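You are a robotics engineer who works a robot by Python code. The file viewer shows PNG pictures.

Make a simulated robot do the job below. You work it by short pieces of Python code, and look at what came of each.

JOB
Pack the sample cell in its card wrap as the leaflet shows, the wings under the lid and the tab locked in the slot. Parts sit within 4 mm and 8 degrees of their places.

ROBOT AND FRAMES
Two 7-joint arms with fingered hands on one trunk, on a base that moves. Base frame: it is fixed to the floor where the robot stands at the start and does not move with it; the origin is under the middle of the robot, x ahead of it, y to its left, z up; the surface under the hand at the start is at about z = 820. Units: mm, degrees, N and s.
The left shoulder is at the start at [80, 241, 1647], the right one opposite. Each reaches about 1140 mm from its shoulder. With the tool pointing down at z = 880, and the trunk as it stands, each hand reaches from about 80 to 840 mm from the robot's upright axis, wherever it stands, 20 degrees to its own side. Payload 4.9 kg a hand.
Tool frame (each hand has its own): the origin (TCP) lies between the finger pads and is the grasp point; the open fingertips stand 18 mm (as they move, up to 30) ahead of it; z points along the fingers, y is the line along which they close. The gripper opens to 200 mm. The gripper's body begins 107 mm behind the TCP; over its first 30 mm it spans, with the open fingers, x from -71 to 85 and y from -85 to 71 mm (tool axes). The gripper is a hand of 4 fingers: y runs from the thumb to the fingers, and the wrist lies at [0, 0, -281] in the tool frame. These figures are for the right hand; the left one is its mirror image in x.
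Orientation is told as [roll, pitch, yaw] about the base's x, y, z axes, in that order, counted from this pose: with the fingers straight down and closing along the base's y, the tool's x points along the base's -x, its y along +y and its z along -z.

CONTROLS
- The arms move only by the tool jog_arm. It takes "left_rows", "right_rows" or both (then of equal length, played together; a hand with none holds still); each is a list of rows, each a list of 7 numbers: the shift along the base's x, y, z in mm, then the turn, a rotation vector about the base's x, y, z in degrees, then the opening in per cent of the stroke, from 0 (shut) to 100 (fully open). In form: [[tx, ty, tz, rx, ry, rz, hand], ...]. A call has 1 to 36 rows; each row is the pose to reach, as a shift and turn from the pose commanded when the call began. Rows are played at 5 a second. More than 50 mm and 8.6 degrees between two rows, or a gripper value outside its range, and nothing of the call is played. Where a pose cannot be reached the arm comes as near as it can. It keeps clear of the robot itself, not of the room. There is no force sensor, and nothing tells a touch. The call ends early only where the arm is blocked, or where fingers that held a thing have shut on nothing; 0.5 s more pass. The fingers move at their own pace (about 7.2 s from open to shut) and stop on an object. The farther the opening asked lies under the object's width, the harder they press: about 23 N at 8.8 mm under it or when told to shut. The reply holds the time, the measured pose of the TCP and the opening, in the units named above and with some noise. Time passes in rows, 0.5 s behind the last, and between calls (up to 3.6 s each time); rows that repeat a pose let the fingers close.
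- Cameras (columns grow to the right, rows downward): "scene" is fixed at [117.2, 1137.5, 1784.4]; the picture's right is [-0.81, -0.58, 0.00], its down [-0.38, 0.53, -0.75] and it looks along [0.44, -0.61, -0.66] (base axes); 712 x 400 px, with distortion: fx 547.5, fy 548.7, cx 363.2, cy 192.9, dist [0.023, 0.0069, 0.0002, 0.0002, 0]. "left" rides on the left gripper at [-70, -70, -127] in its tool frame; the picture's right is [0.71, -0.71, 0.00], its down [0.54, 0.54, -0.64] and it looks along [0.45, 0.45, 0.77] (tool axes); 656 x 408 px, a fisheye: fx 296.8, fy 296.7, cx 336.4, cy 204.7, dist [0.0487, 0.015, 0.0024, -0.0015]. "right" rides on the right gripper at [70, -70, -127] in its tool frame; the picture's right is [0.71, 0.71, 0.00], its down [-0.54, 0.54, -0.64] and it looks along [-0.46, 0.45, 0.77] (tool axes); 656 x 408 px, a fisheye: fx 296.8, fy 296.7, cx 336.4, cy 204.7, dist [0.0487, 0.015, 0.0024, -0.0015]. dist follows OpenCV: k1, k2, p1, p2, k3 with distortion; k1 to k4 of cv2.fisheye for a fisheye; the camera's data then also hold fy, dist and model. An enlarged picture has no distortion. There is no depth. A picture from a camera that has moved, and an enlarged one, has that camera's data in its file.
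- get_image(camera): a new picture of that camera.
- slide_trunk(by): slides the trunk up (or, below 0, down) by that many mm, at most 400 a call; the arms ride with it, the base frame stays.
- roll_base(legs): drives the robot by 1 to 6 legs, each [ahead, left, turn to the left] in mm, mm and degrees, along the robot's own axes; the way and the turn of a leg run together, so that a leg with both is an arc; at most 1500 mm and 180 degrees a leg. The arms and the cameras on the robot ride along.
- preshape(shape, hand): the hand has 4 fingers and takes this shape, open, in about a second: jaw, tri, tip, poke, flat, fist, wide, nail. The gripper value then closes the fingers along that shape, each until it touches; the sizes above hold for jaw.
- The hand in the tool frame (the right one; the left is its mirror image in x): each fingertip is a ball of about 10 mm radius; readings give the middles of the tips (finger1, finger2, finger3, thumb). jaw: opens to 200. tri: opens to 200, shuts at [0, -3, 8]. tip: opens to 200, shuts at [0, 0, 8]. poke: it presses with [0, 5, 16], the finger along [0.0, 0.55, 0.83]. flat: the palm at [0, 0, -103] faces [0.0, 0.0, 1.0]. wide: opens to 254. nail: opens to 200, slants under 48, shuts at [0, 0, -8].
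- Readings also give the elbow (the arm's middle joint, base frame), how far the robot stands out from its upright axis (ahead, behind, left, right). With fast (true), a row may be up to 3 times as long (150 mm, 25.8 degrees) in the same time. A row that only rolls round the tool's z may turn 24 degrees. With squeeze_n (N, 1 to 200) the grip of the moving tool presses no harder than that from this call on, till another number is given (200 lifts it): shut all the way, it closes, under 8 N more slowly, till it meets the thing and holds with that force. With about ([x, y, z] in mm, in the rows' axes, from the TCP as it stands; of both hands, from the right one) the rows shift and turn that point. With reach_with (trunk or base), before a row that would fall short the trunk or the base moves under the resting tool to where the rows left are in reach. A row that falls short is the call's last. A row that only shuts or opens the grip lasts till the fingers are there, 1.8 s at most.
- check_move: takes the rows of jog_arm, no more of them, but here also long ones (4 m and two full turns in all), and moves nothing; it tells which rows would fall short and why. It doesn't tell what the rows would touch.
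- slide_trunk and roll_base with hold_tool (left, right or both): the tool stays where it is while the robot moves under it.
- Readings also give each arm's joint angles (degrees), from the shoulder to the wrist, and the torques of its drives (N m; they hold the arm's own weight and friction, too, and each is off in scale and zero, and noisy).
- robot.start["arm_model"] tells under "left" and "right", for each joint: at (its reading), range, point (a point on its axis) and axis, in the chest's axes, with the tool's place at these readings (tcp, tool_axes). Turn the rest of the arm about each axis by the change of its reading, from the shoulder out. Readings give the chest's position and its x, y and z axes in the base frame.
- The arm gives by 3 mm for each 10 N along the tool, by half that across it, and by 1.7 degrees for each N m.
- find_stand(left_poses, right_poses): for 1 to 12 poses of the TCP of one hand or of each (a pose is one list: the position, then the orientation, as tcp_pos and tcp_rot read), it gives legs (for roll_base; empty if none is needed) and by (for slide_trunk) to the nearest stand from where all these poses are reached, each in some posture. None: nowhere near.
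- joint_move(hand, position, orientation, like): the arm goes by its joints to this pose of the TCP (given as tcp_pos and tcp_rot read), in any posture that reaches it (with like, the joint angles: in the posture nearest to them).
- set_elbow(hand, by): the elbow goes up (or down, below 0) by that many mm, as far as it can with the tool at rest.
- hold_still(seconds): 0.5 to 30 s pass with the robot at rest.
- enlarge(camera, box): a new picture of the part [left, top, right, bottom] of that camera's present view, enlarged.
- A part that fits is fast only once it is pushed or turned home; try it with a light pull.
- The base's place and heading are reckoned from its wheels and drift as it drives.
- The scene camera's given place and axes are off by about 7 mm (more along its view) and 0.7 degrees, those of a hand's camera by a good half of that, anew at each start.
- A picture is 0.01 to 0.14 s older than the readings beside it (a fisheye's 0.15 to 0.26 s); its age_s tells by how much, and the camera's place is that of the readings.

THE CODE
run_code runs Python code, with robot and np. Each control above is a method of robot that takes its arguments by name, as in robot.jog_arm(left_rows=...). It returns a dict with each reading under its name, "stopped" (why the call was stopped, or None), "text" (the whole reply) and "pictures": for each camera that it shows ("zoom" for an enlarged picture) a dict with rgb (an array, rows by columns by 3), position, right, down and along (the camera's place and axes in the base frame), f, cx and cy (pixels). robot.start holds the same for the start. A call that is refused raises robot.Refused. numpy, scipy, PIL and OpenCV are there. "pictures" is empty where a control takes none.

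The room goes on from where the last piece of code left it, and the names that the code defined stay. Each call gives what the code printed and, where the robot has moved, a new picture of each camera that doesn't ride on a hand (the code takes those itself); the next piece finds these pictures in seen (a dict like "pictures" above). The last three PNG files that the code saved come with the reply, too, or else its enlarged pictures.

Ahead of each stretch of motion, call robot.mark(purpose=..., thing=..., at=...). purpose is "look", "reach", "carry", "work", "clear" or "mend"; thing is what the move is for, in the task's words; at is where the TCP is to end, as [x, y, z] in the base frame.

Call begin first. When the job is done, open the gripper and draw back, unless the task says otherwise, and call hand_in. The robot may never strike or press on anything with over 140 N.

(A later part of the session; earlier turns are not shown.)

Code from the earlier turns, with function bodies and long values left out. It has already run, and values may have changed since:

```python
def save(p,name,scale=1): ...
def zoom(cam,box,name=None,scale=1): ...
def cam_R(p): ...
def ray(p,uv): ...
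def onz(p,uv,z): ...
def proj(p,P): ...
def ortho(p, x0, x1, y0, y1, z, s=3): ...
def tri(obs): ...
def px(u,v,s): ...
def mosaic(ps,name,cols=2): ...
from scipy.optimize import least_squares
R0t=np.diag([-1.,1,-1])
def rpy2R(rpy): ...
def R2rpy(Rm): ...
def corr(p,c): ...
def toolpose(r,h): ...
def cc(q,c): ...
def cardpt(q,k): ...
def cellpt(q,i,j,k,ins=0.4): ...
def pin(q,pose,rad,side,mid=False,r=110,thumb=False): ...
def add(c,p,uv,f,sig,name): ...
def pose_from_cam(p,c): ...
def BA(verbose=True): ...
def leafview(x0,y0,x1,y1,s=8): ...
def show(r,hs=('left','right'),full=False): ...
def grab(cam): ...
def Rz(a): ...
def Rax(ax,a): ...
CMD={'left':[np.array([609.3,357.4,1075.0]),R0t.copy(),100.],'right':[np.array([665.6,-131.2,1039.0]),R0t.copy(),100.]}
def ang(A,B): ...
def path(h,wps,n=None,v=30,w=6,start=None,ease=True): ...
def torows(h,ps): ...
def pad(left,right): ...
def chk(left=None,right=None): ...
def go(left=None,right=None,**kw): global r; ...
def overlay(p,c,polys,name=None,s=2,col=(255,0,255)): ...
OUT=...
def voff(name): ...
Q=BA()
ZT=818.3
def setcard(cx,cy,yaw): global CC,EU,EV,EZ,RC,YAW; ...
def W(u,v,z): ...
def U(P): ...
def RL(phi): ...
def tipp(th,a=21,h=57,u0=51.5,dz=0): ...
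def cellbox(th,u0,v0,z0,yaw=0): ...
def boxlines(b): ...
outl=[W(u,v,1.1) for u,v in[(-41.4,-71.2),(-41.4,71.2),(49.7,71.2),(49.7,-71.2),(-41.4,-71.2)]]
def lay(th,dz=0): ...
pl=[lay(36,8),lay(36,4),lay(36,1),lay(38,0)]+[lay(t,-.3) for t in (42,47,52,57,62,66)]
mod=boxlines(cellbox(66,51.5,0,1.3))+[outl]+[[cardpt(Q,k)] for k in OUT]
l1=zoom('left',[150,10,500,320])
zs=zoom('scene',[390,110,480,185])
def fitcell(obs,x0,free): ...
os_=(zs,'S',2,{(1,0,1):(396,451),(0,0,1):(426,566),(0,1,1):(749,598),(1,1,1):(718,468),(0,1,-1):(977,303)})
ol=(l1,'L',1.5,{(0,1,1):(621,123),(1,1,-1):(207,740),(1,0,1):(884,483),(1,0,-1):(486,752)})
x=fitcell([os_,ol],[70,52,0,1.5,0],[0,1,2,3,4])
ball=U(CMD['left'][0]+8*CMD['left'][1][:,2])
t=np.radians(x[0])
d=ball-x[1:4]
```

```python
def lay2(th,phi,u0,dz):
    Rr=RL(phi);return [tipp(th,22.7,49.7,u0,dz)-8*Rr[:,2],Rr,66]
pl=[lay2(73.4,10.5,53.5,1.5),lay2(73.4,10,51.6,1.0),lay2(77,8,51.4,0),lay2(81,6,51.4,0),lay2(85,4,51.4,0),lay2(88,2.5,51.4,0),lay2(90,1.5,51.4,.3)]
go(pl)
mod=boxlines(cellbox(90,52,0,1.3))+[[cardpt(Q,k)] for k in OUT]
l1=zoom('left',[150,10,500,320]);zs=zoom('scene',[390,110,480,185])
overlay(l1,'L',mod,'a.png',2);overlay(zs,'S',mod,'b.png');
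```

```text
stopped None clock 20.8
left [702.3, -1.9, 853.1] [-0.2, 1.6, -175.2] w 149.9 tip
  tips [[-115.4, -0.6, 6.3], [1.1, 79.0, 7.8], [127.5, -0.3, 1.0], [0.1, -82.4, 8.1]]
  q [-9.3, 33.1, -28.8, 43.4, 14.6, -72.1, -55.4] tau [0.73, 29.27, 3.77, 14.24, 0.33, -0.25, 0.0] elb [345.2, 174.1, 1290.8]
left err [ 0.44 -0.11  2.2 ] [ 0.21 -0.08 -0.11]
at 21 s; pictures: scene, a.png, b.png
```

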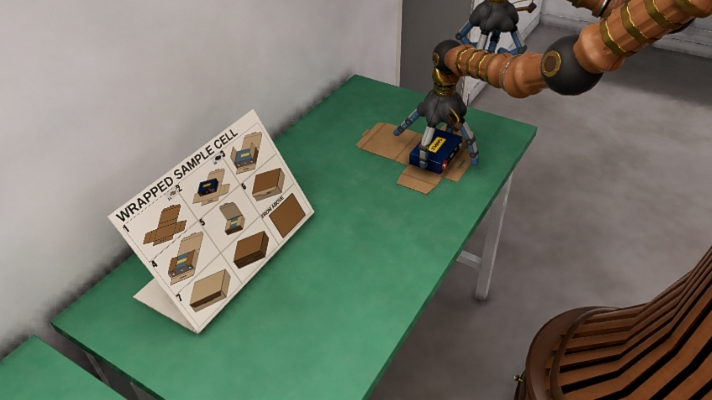

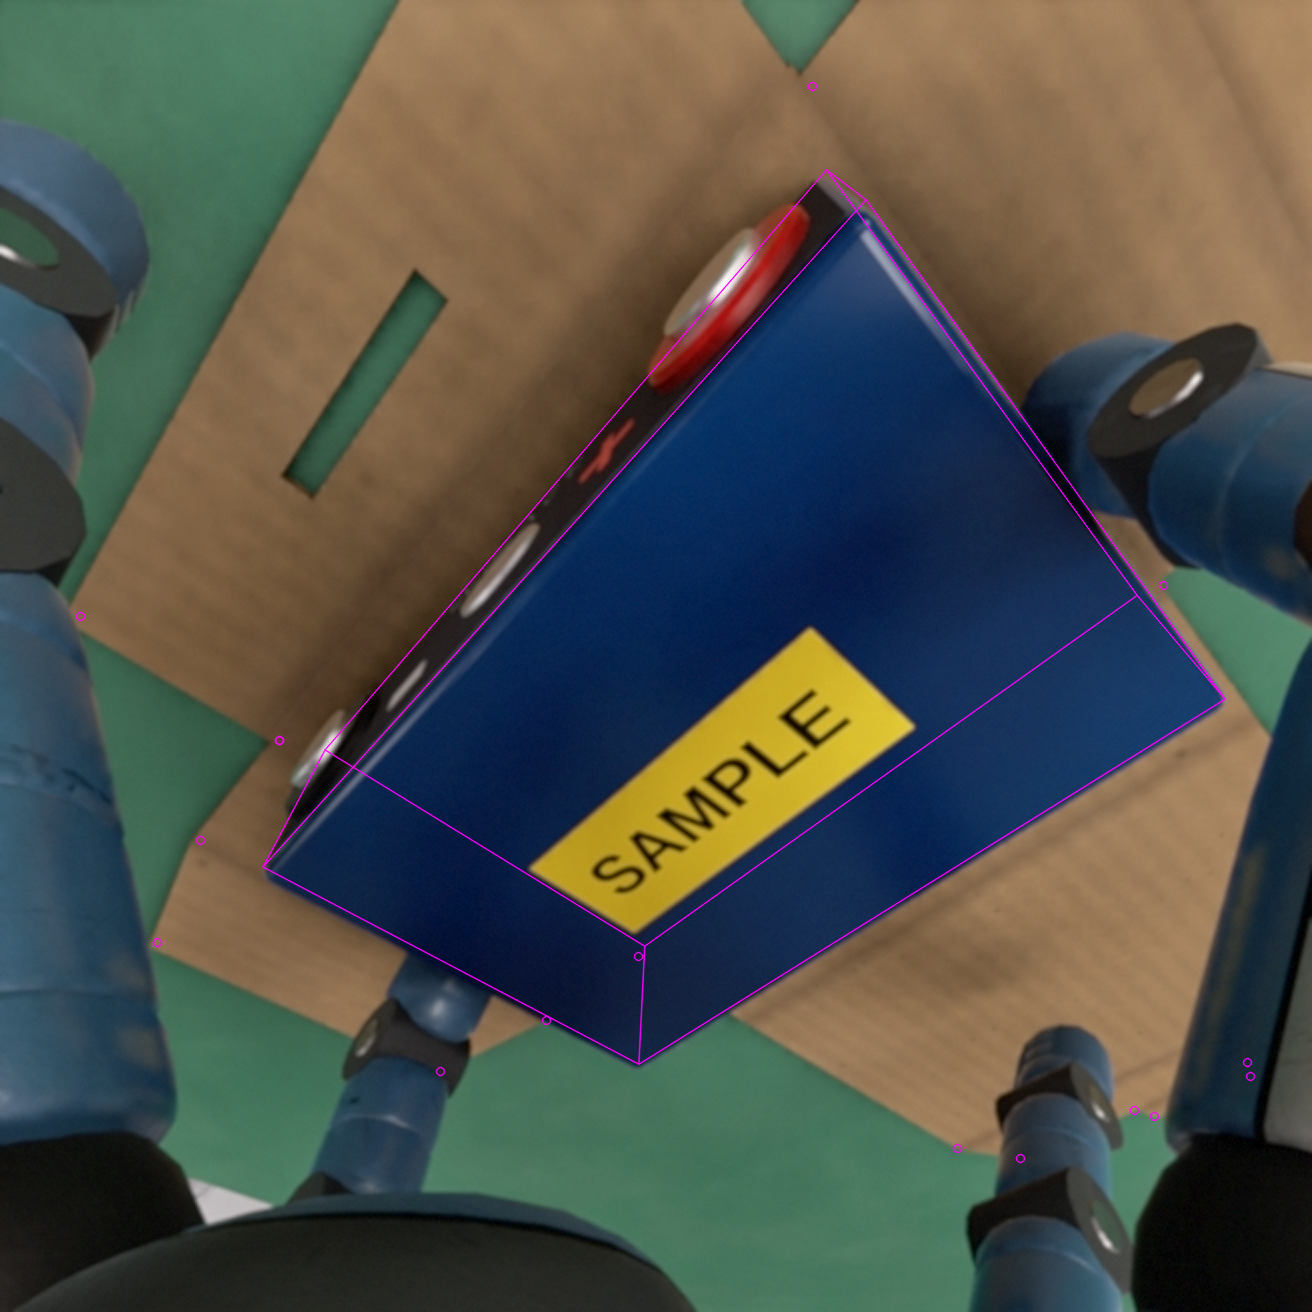

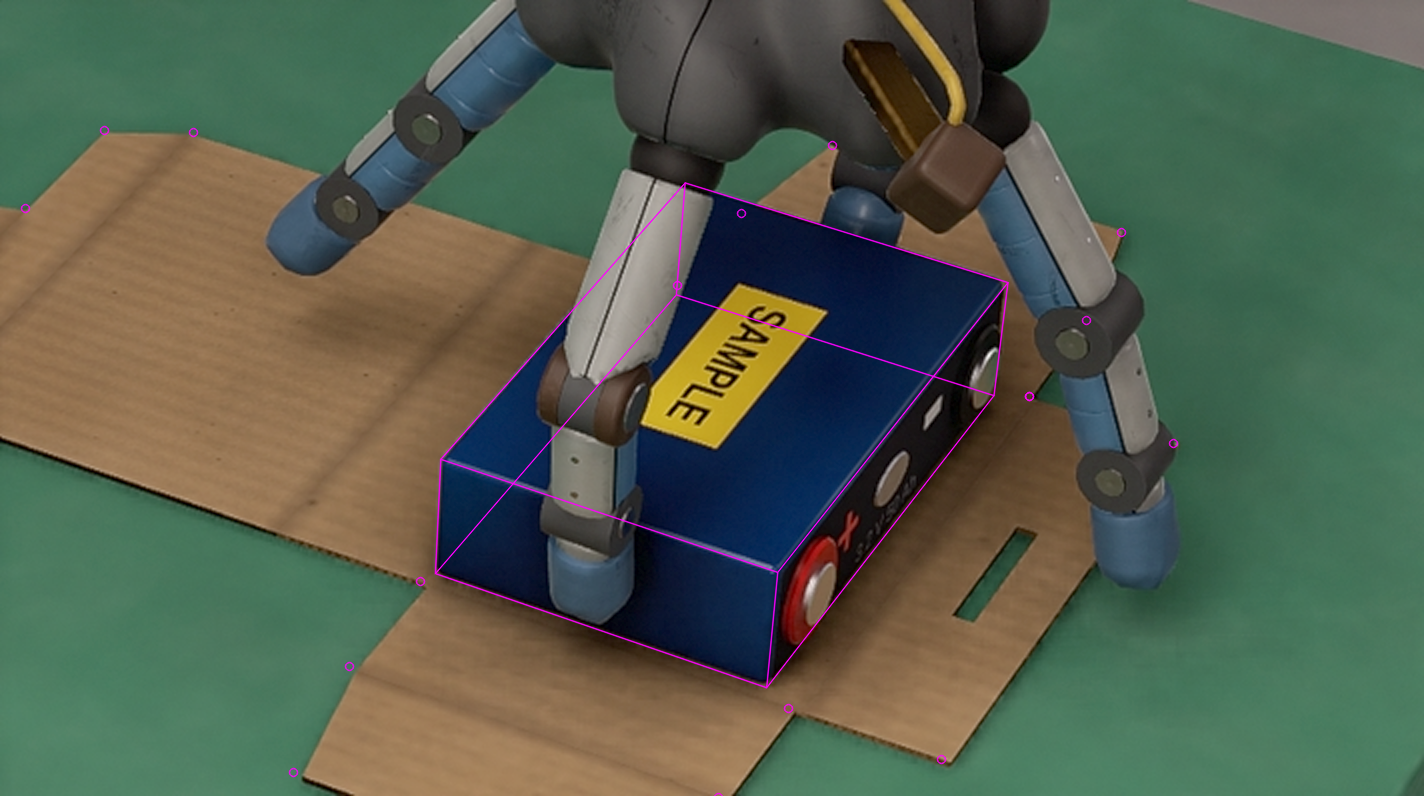

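```python
def fitcard(obs):
    def res(y):
        q_=dict(Q,cx=y[0],cy=y[1],cyaw=y[2]);o=[]
        for p,c,s,pts in obs:
            q=corr(p,cc(Q,c))
            for k,uv in pts.items():
                X=cardpt(q_,k);o.append((proj(q,X)[0]-px(*uv,s))/p['f']*np.linalg.norm(X-q['position']))
        return np.concatenate(o)
    s=least_squares(res,[Q['cx'],Q['cy'],Q['cyaw']]);print(s.x,U([s.x[0],s.x[1],ZT]),s.x[2]-YAW,'res',s.fun);return s.x
cs=fitcard([(zs,'S',2,{'lipR':(107,134),'lidR':(197,136),'Lw_b':(302,777),'bLb':(427,585),'bLf':(796,711),'fL':(950,762),'s1':(1018,526),'s3':(953,615),'Rw_f':(1123,232)})])
cl=fitcard([(l1,'L',2,{'bLf':(799,76),'s4':(415,269),'s3':(448,299),'s2':(313,498),'s1':(282,474),'bRf':(268,738),'Rw_f':(150,944)})])
os_=(zs,'S',2,{(1,0,1):(441,458),(0,0,1):(436,573),(0,1,1):(767,687),(1,1,1):(776,570),(1,0,-1):(684,183),(1,1,-1):(1007,282)})
ol=(l1,'L',2,{(0,1,1):(826,175),(1,1,-1):(264,873),(1,0,1):(1226,702),(1,0,-1):(640,1068),(1,1,1):(868,215)})
fitcell([os_],[90,52,0,1.2,0],[1,2,4]);fitcell([ol],[90,52,0,1.2,0],[1,2,4]);
```

```text
[699.22  -1.9    5.24] [-1.15  0.12  0.  ] 0.3211865469789732 res [-0.88 -0.25 -1.07 -0.32 -0.56 -0.55 -0.54 -0.33 -0.44 -0.32 -0.66 -0.47  5.04  1.83 -0.72 -0.16 -0.24  0.04]
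[698.29  -3.15   5.21] [-2.19 -1.05  0.  ] 0.29098179224321097 res [-1.08  0.31  0.32 -0.12  0.21  0.01  0.15 -0.3   0.22 -0.11  0.19  0.11  0.09 -0.62]
[90.   52.15 -0.27  1.2   0.05] res [-0.14  0.14 -0.25 -0.06 -0.16 -0.08  0.38  0.36  0.1  -0.26  0.06 -0.14]
[90.   53.   -0.47  1.2   0.1 ] res [ 0.08  0.62  0.58 -0.49 -0.45  0.23  0.13 -0.52 -0.32 -0.63]
at 21 s; pictures: none, as the robot has not moved
```

```python
p0,R0_,g=CMD['left'];Rn=Rz(.25)@R0_
pl=[[p0+[0,0,3],R0_,g],[p0+[0,0,5],R0_,g],[p0+[0,0,5]-2.8*EU,Rn,g],[p0+[0,0,3]-2.8*EU,Rn,g],[p0+[0,0,1]-2.8*EU,Rn,g],[p0-2.8*EU,Rn,g]]
go(pl)
Q.update(cx=698.6,cy=-2.3,cyaw=5.22);setcard(698.6,-2.3,5.22)
mod=boxlines(cellbox(90,52,0,1.2))+[[cardpt(Q,k)] for k in OUT+['s1','s2','s3','s4']]
l1=zoom('left',[150,10,500,320]);zs=zoom('scene',[390,110,480,185])
overlay(l1,'L',mod,'a.png',2);overlay(zs,'S',mod,'b.png');
```

```text
stopped None clock 22.1
left [699.6, -2.1, 853.5] [-0.1, 1.6, -175.2] w 149.9 tip
  tips [[-115.4, -0.6, 6.3], [0.6, 79.5, 8.1], [127.5, -0.3, 1.0], [0.1, -82.4, 8.1]]
  q [-9.0, 32.4, -28.8, 44.5, 14.4, -72.6, -55.2] tau [0.8, 29.58, 3.34, 14.15, -0.04, 0.09, -0.03] elb [343.2, 178.7, 1288.8]
left err [ 0.53 -0.07  2.6 ] [ 0.11 -0.09 -0.36]
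at 22 s; pictures: scene, a.png, b.png
```

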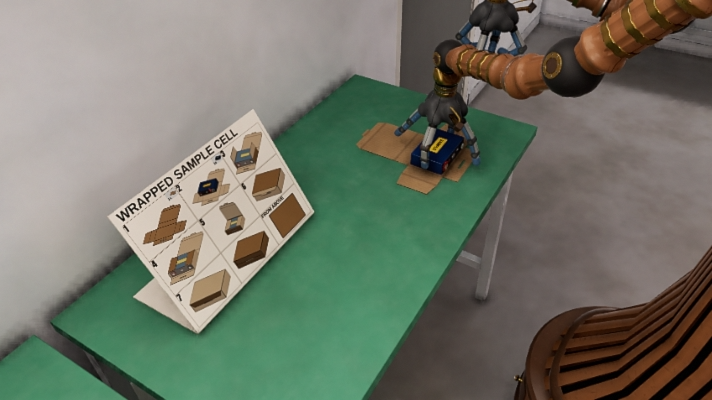

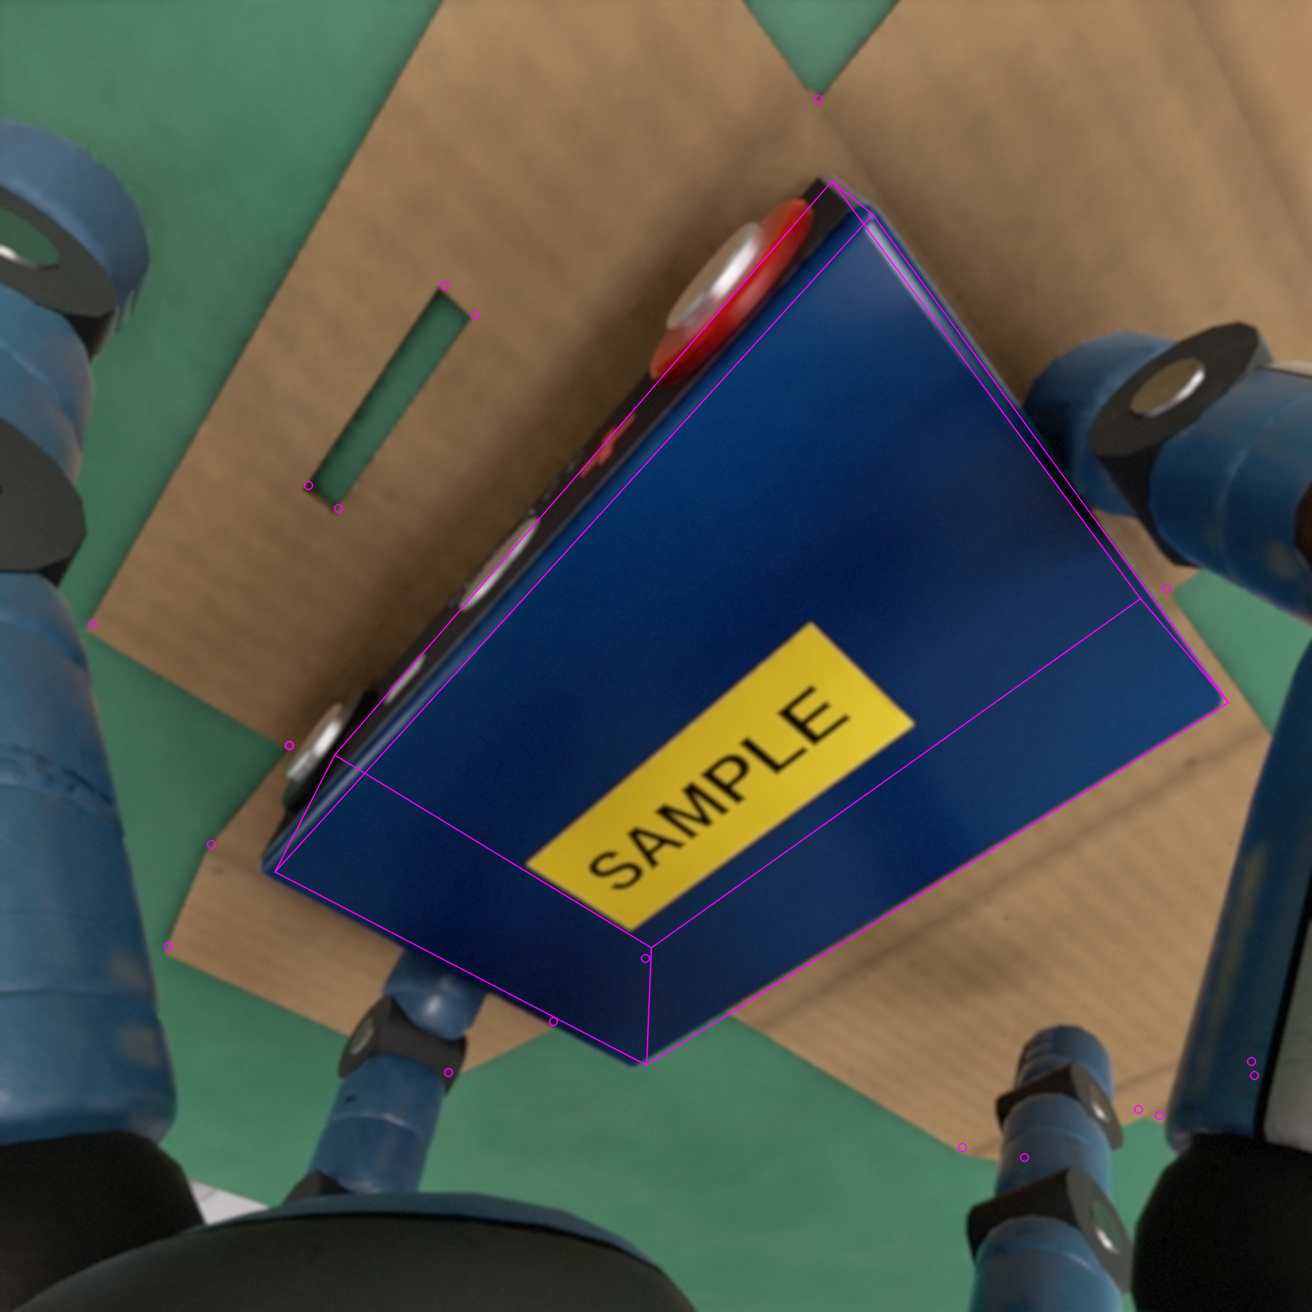

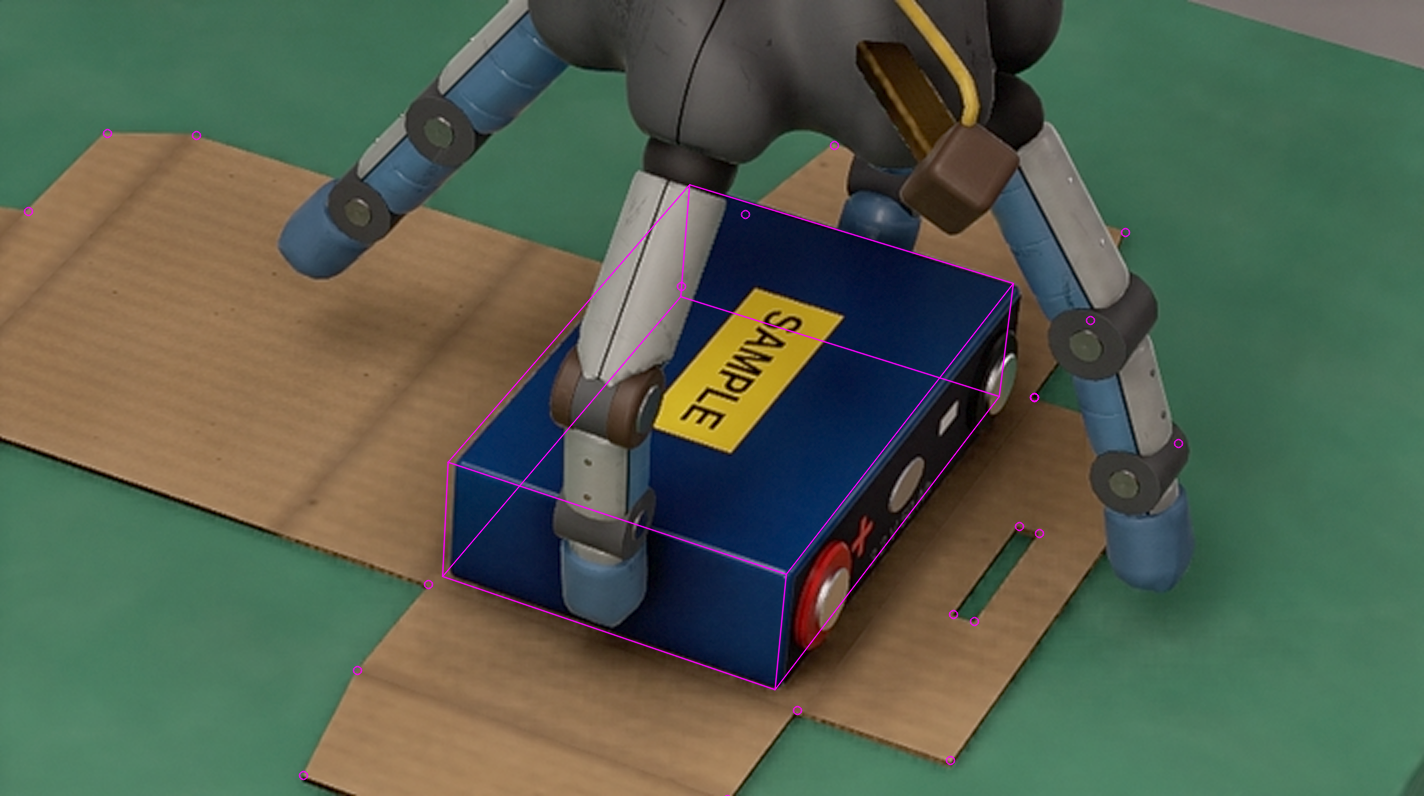

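```python
def RLw(beta): return Rax(EU,-beta)@Rz(YAW-180)@R0t
def RRw(beta): return Rax(EU,beta)@Rz(YAW)@R0t
print(RLw(20)[:,2],RRw(20)[:,2])
p0,R0_,g=CMD['left'];e=W(0,215,85)
robot.mark(purpose='clear',thing='sample cell',at=e.tolist())
pl=[[p0,R0_,84]]+path('left',[(p0+[0,0,45],RLw(0),92),(W(0,80,100),RLw(5),100),(e,RLw(12),100)],start=[p0,R0_,84],v=28)
chk(pl);go(pl,squeeze_n=200)
r=robot.preshape(shape='poke',hand='left');show(r)
n1=zoom('right',[355,135,465,255]);n2=zoom('right',[355,250,435,330]);n3=zoom('right',[250,250,330,330]);n4=zoom('right',[285,160,365,240])
mosaic([overlay(p,None,[],s=1) for p in(n1,n2,n3,n4)],'a.png')
zs=zoom('scene',[340,100,490,230],'b.png',1.8)
```

```text
[ 0.03 -0.34 -0.94] [-0.03  0.34 -0.94]
13 every row is in reach
left fingertips at the last pose, as now bent (base frame): [[564.0, 200.0, 897.0], [686.0, 134.0, 912.0], [806.0, 224.0, 902.0], [671.0, 290.0, 878.0]]
stopped None clock 26.5
left [677.5, 212.1, 903.8] [12.0, -0.3, -174.9] w 199.5 tip
  tips [[-142.3, -0.9, -11.2], [0.0, 110.2, 8.3], [146.0, -0.1, -13.3], [0.3, -110.2, 8.4]]
  q [19.3, 19.3, -23.7, 70.1, 19.5, -86.3, -82.7] tau [0.98, 22.28, 1.7, 14.22, 0.25, -0.12, 0.19] elb [259.1, 287.9, 1235.2]
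left err [-1.54  0.29  0.5 ] [-0.03  0.3  -0.12]
stopped None clock 28.1
left [677.8, 211.6, 903.8] [12.0, -0.3, -174.9] w 0.0 poke
  tips [[-31.7, -0.4, -38.3], [0.6, 33.4, -34.7], [31.5, 0.6, -34.9], [0.1, 0.9, 7.2]]
  q [19.2, 19.3, -23.7, 70.1, 19.5, -86.3, -82.6] tau [0.89, 21.94, 2.24, 14.08, 0.45, -0.02, 0.08] elb [259.1, 287.9, 1235.2]
right [687.4, -240.8, 1020.8] [0.1, 0.2, 5.0] w 0.0 poke
  tips [[33.8, 0.3, -38.8], [0.4, 34.1, -37.9], [-33.8, 0.6, -39.0], [0.1, 0.3, 8.0]]
  q [20.1, 22.1, -27.6, 84.2, 10.3, -103.8, -86.7] tau [1.52, 24.12, 2.79, 13.1, -0.3, -0.21, -0.06] elb [276.5, -294.5, 1245.9]
at 28 s; pictures: scene, a.png, b.png
```

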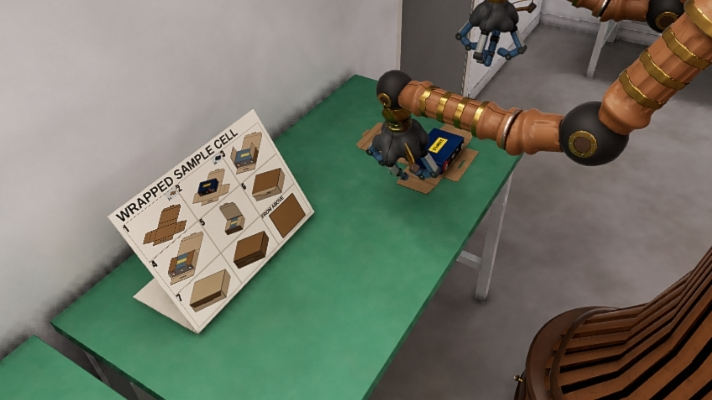

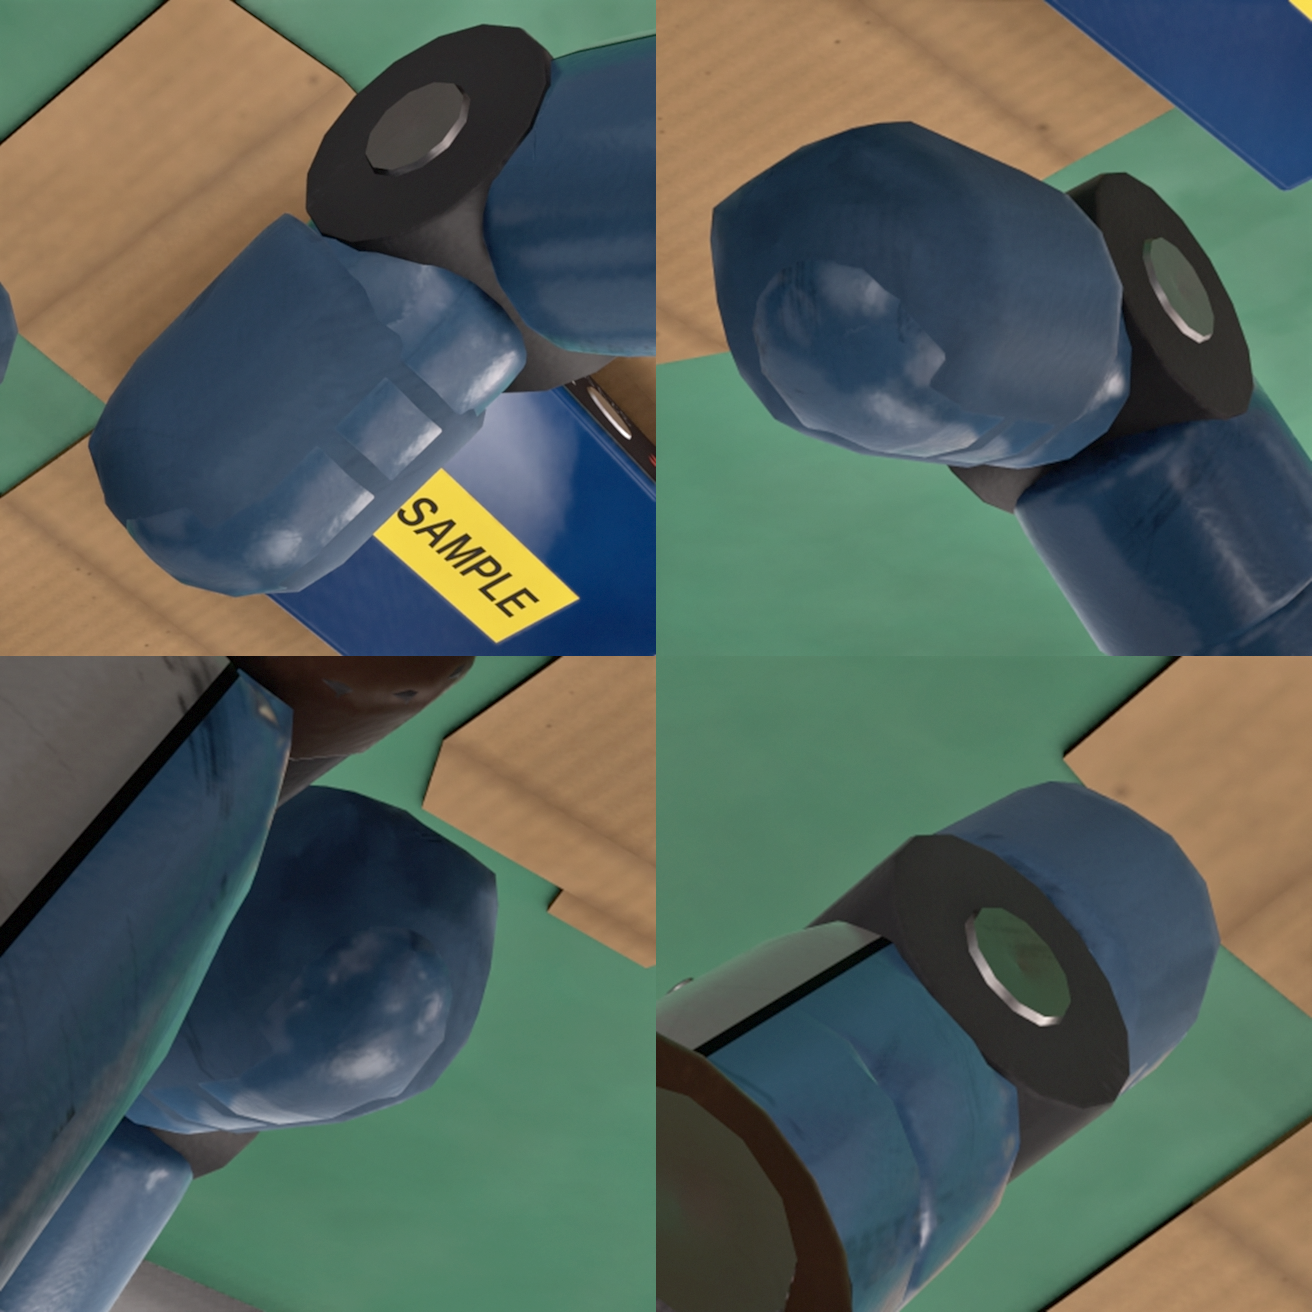

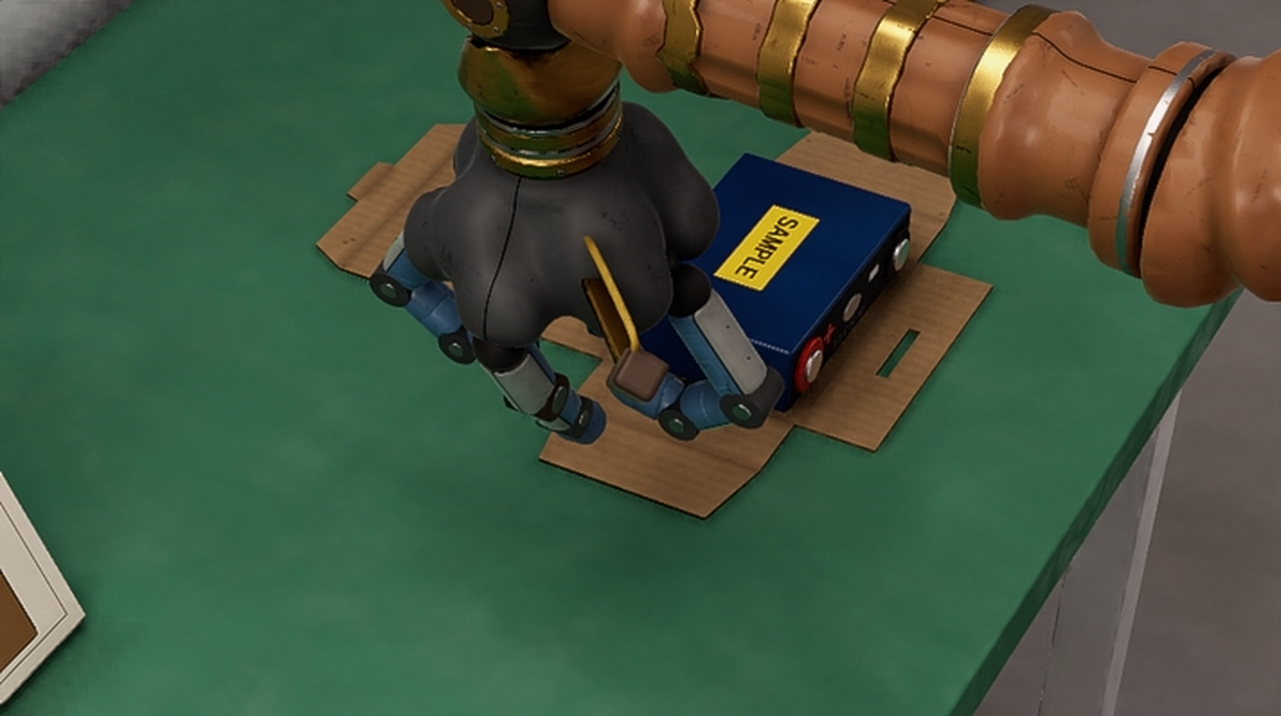

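```python
def Bp(u,v,z,Rr,g=100,t=(0,0,8)): return [W(u,v,z)-Rr@np.array(t,float),Rr,g]
def jac(r,h):
    m=robot.start['arm_model'][h];q=np.array(r[h+'_joint angles'])-m['at']
    P=np.array(m['point']+[m['tcp']],float);A=np.array(m['axis'],float)
    for i in range(7):
        Rm=Rax(A[i],q[i]);P[i+1:]=(P[i+1:]-P[i])@Rm.T+P[i];A[i+1:]=A[i+1:]@Rm.T
    return np.cross(A,P[7]-P[:7])/1000
def dF(r1,r0,h):
    w=1/np.array([.4,.6,.4,.5,.15,.15,.1]);d=np.array(r1[h+'_joint torques'])-r0[h+'_joint torques']
    return -np.linalg.lstsq(jac(r1,h)*w[:,None],d*w,rcond=None)[0]@RC
def tipnow(r,h,i=3): p,Rm=toolpose(r,h);return U(p+Rm@np.array(r[h+'_fingertips'][i]))
robot.mark(purpose='reach',thing='wings of the card wrap',at=Bp(0,183,10,RLw(17))[0].tolist())
prr=path('right',[Bp(0,-198,45,RRw(16)),Bp(0,-185,16,RRw(17))],v=22)
pl=path('left',[Bp(0,185,16,RLw(17))],n=len(prr))
chk(pl,prr);ra=go(pl,prr)
rb=go([Bp(0,184,z,RLw(17)) for z in (13,11,9.5)],[Bp(0,-184,z,RRw(17)) for z in (13,11,9.5)])
for h in('left','right'): print(h,tipnow(ra,h),tipnow(rb,h),dF(rb,ra,h))
mod=[[cardpt(Q,k)] for k in OUT]
l1=zoom('left',[230,60,450,280]);r1=zoom('right',[230,60,450,280]);zs=zoom('scene',[385,165,445,205])
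mosaic([overlay(l1,'L',mod,s=1),overlay(r1,'R',mod,s=1)],'a.png');overlay(zs,'S',mod,'b.png');
```

```text
11 every row is in reach
left fingertips at the last pose, as now bent (base frame): [[648.0, 193.0, 878.0], [683.0, 163.0, 885.0], [712.0, 198.0, 875.0], [681.0, 182.0, 835.0]]
right fingertips at the last pose, as now bent (base frame): [[681.0, -204.0, 880.0], [711.0, -168.0, 889.0], [748.0, -198.0, 880.0], [713.0, -187.0, 835.0]]
stopped None clock 30.8
left [681.7, 184.3, 841.2] [17.0, 0.1, -174.9] w 0.0 poke
  tips [[-34.0, 0.7, -38.6], [-0.6, 34.1, -38.3], [35.3, -0.7, -38.2], [0.3, -0.7, 8.0]]
  q [16.3, 21.4, -22.6, 57.3, 25.6, -75.1, -86.0] tau [1.35, 22.46, 2.43, 13.27, 0.54, -0.19, 0.09] elb [273.7, 280.7, 1244.0]
right [713.6, -189.0, 841.7] [17.1, 0.1, 5.4] w 0.0 poke
  tips [[33.8, 0.3, -38.8], [0.4, 34.1, -37.9], [-33.8, 0.6, -39.0], [0.1, 0.3, 8.0]]
  q [12.6, 30.4, -21.7, 42.9, 29.3, -73.3, -98.0] tau [2.0, 27.34, 2.34, 11.79, 0.2, -0.45, 0.11] elb [336.7, -283.0, 1279.9]
left err [ 0.14  0.04 -0.75] [ 0.01 -0.1  -0.12]
right err [-2.04 -0.14 -0.25] [0.09 0.11 0.18]
stopped None clock 31.9
left [681.2, 183.3, 836.4] [17.1, 0.1, -174.8] w 0.0 poke
  tips [[-34.0, 0.7, -38.6], [-0.6, 34.1, -38.3], [35.3, -0.7, -38.2], [-0.3, 1.9, 7.6]]
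  q [15.8, 21.9, -22.6, 55.8, 25.9, -74.1, -86.1] tau [0.26, 21.61, 1.72, 11.61, 0.68, 0.0, 0.04] elb [279.7, 278.1, 1245.6]
right [713.6, -189.0, 836.4] [17.1, 0.1, 5.4] w 0.0 poke
  tips [[33.8, 0.3, -38.8], [0.4, 34.1, -37.9], [-33.8, 0.6, -39.0], [0.4, 1.0, 6.3]]
  q [11.9, 31.3, -21.6, 40.6, 29.8, -71.9, -98.5] tau [1.34, 25.34, 1.92, 11.17, 0.21, -0.1, -0.03] elb [342.8, -280.9, 1285.5]
left err [-0.45  0.03  0.95] [-0.09 -0.11 -0.02]
right err [-1.95 -1.13  0.95] [0.09 0.11 0.18]
left [  0.46 185.69  15.05] [ -0.73 182.36  11.39] [-0.81  1.72  3.61]
right [  -2.17 -184.65   15.84] [  -2.47 -184.48   12.37] [-1.26 -1.12  4.07]
at 32 s; pictures: scene, a.png, b.png
```

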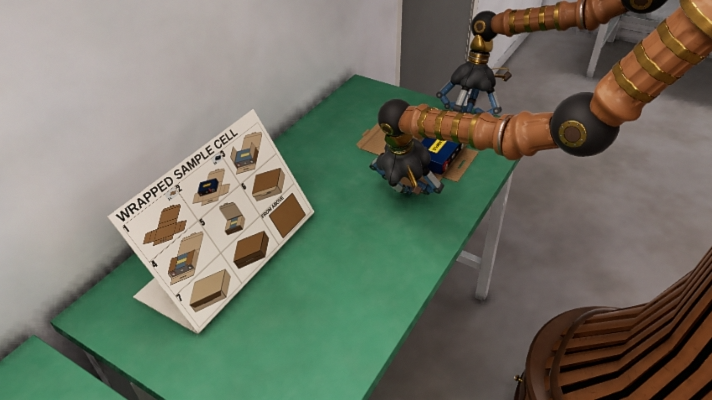

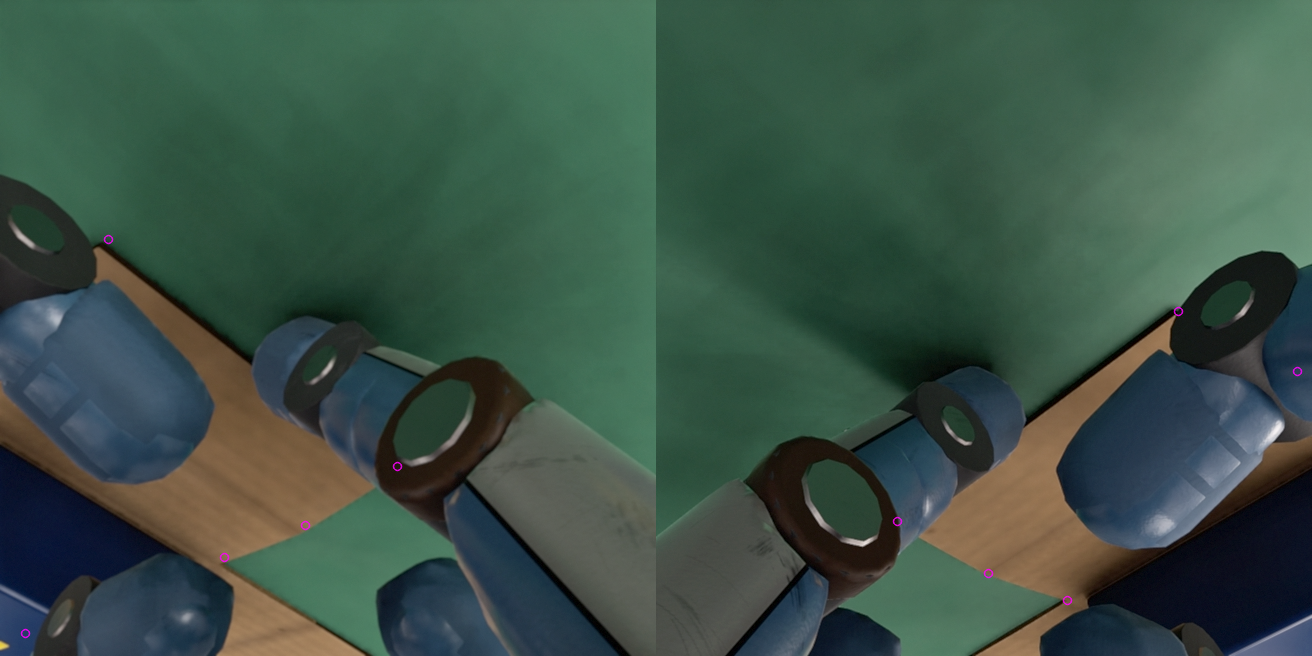

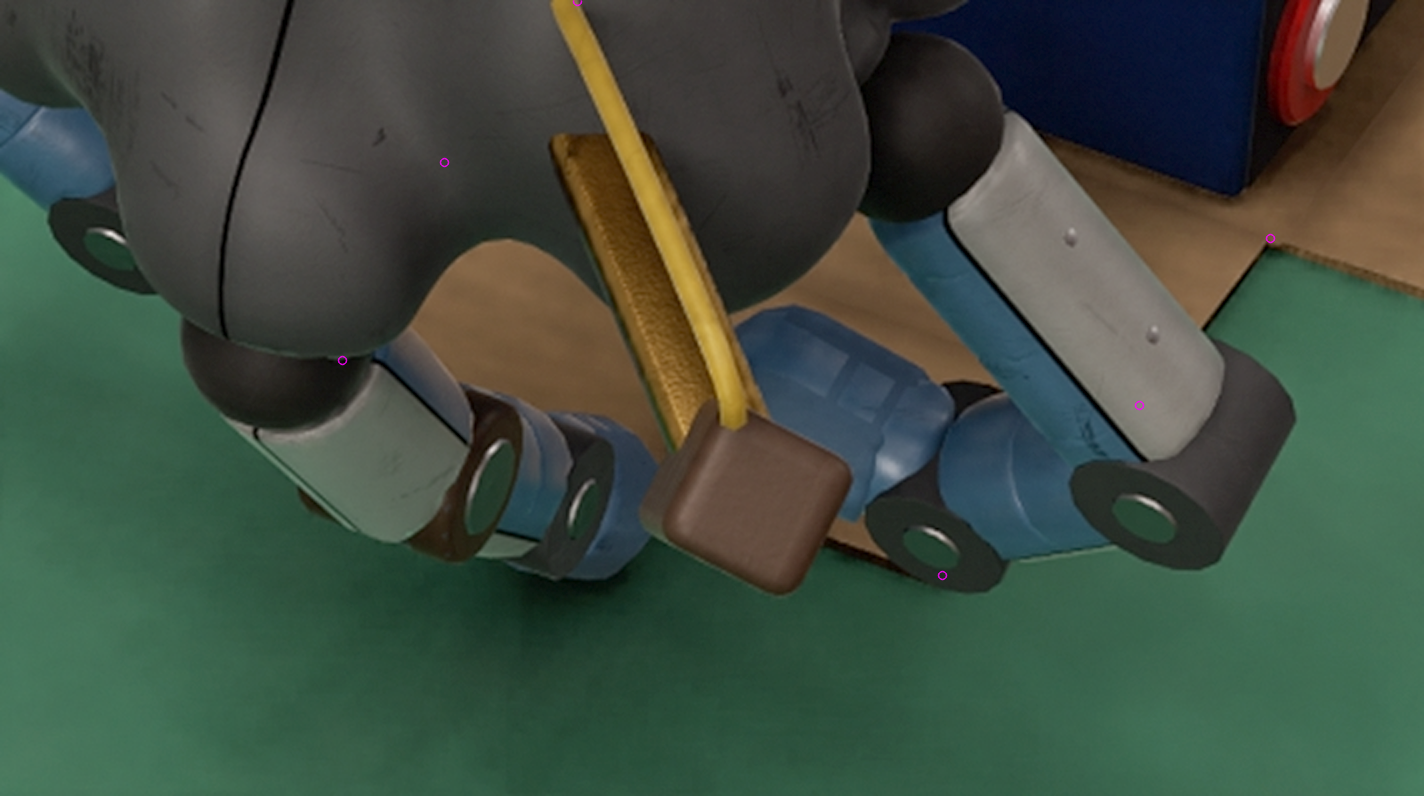

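```python
robot.mark(purpose='work',thing='wings of the card wrap',at=Bp(0,50,52,RLw(25))[0].tolist())
def both(seq,**kw):
    rr=go([Bp(0,v,z,RLw(b)) for v,z,b in seq],[Bp(0,-v,z,RRw(b)) for v,z,b in seq],**kw)
    for h in('left','right'): print(h,tipnow(rr,h),dF(rr,ra,h))
    return rr
def look2():
    global l1,r1,zs
    mod=[[cardpt(Q,k)] for k in OUT]
    l1=zoom('left',[190,20,450,280]);r1=zoom('right',[230,40,490,300]);zs=zoom('scene',[385,160,455,205])
    mosaic([overlay(l1,'L',mod,s=1),overlay(r1,'R',mod,s=1)],'a.png');overlay(zs,'S',mod,'b.png');
both([(v,10,17) for v in(180,176,173,170,167,164)]);look2()
```

```text
stopped None clock 33.6
left [684.5, 164.8, 839.7] [16.8, 0.2, -174.8] w 0.0 poke
  tips [[-34.0, 0.7, -38.6], [-0.6, 34.1, -38.3], [35.3, -0.7, -38.2], [0.1, -1.2, 7.7]]
  q [14.2, 22.1, -22.9, 55.8, 25.8, -73.8, -84.1] tau [-2.95, 18.44, -0.11, 9.92, 1.44, 0.13, 0.1] elb [278.9, 273.5, 1248.2]
right [712.4, -168.4, 839.1] [17.0, 0.0, 5.4] w 0.0 poke
  tips [[33.8, 0.3, -38.8], [0.4, 34.1, -37.9], [-33.8, 0.6, -39.0], [-0.1, -0.8, 8.1]]
  q [10.6, 30.7, -21.8, 41.9, 29.5, -72.0, -96.5] tau [0.33, 23.86, 1.7, 8.79, 0.33, -0.34, -0.14] elb [337.7, -270.1, 1282.1]
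left err [1.03 1.45 3.75] [ 0.22 -0.18 -0.02]
right err [-1.33 -0.45  3.15] [-0.   -0.    0.18]
left [  1.29 166.61  13.68] [-1.09  6.76  9.32]
right [  -1.27 -165.06   12.82] [-0.51 -2.37  6.62]
at 34 s; pictures: scene, a.png, b.png
```

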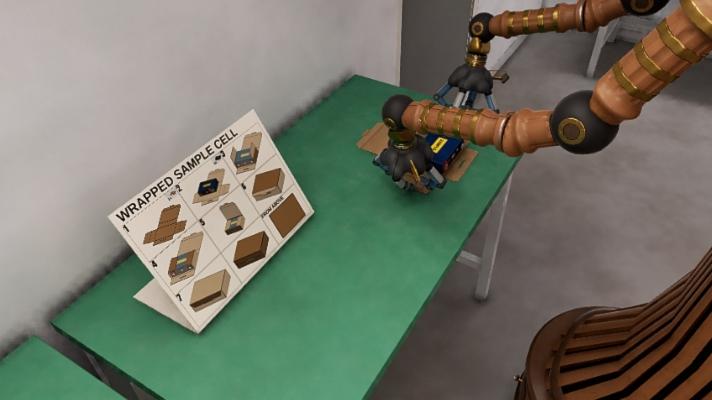

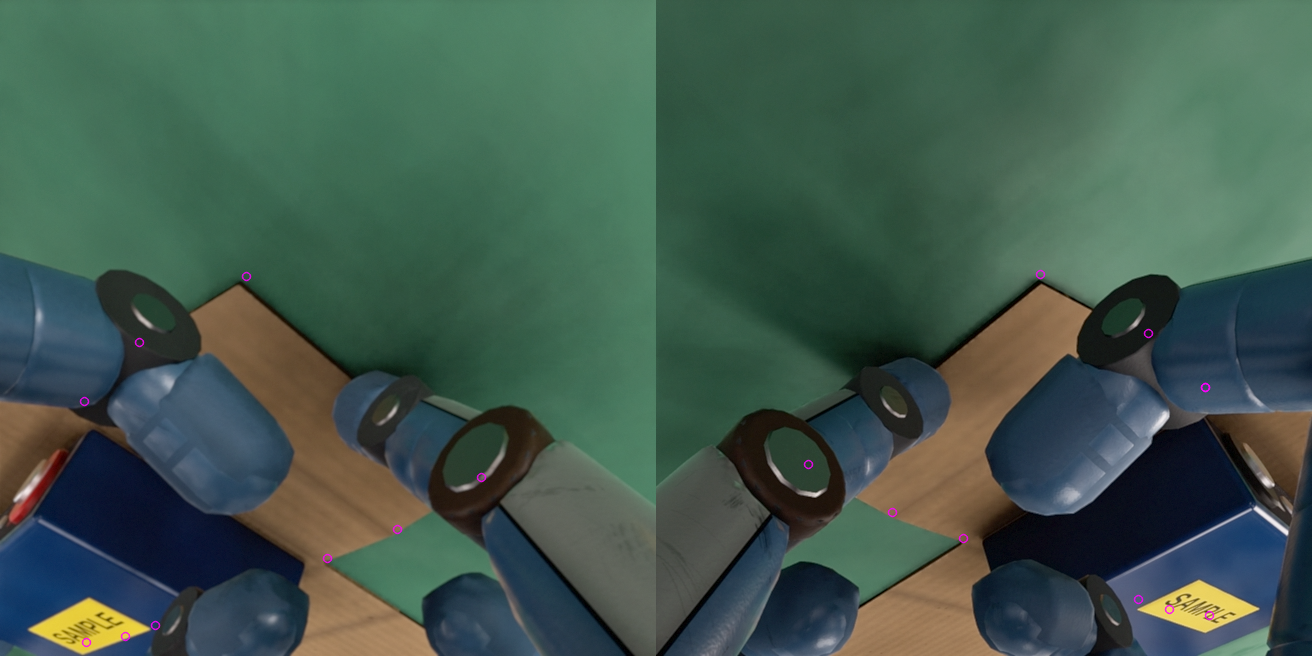

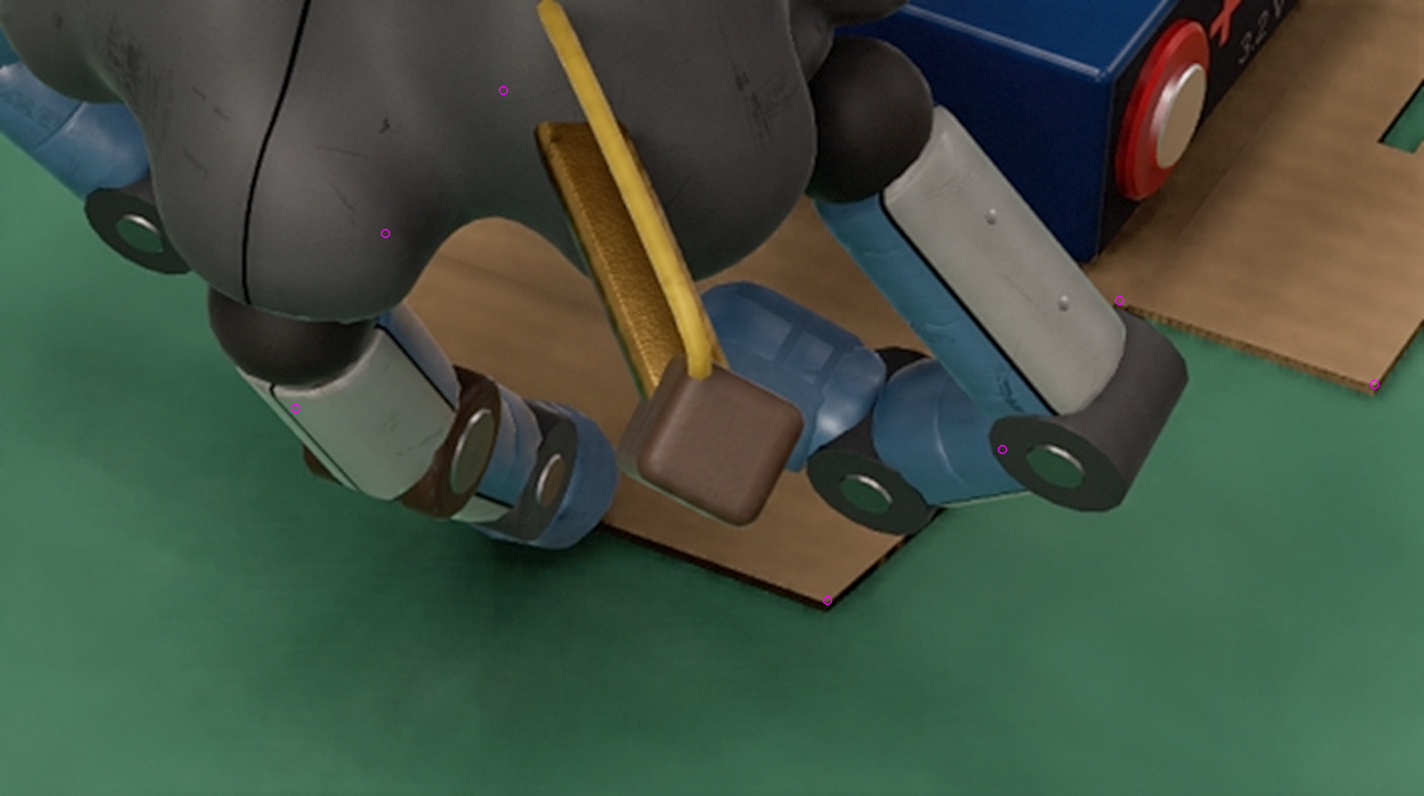

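```python
both([(162,11,17),(160,11.5,17)]);look2()
```

```text
stopped None clock 34.5
left [683.5, 163.7, 841.6] [16.5, 0.1, -174.7] w 0.0 poke
  tips [[-34.0, 0.7, -38.6], [-0.6, 34.1, -38.3], [35.3, -0.7, -38.2], [-0.7, -3.0, 10.0]]
  q [14.0, 22.1, -22.9, 56.2, 25.5, -74.1, -83.6] tau [-3.97, 17.54, -1.59, 10.17, 2.48, 0.46, 0.09] elb [284.3, 274.0, 1246.6]
right [711.3, -166.0, 841.0] [16.9, 0.0, 5.5] w 0.0 poke
  tips [[33.8, 0.3, -38.8], [0.4, 34.1, -37.9], [-33.8, 0.6, -39.0], [-0.5, -2.5, 8.9]]
  q [10.4, 30.5, -21.8, 42.5, 29.3, -72.3, -96.0] tau [-1.9, 23.78, 0.76, 9.95, 1.04, -0.12, 0.03] elb [339.3, -275.5, 1279.1]
left err [-0.33  4.33  4.15] [ 0.51 -0.05  0.08]
right err [-2.07 -2.03  3.55] [-0.1  -0.01  0.28]
left [ -0.62 166.72  12.86] [-1.69 10.29 10.46]
right [  -1.75 -163.98   13.46] [-1.68 -5.65  7.04]
at 34 s; pictures: scene, a.png, b.png
```

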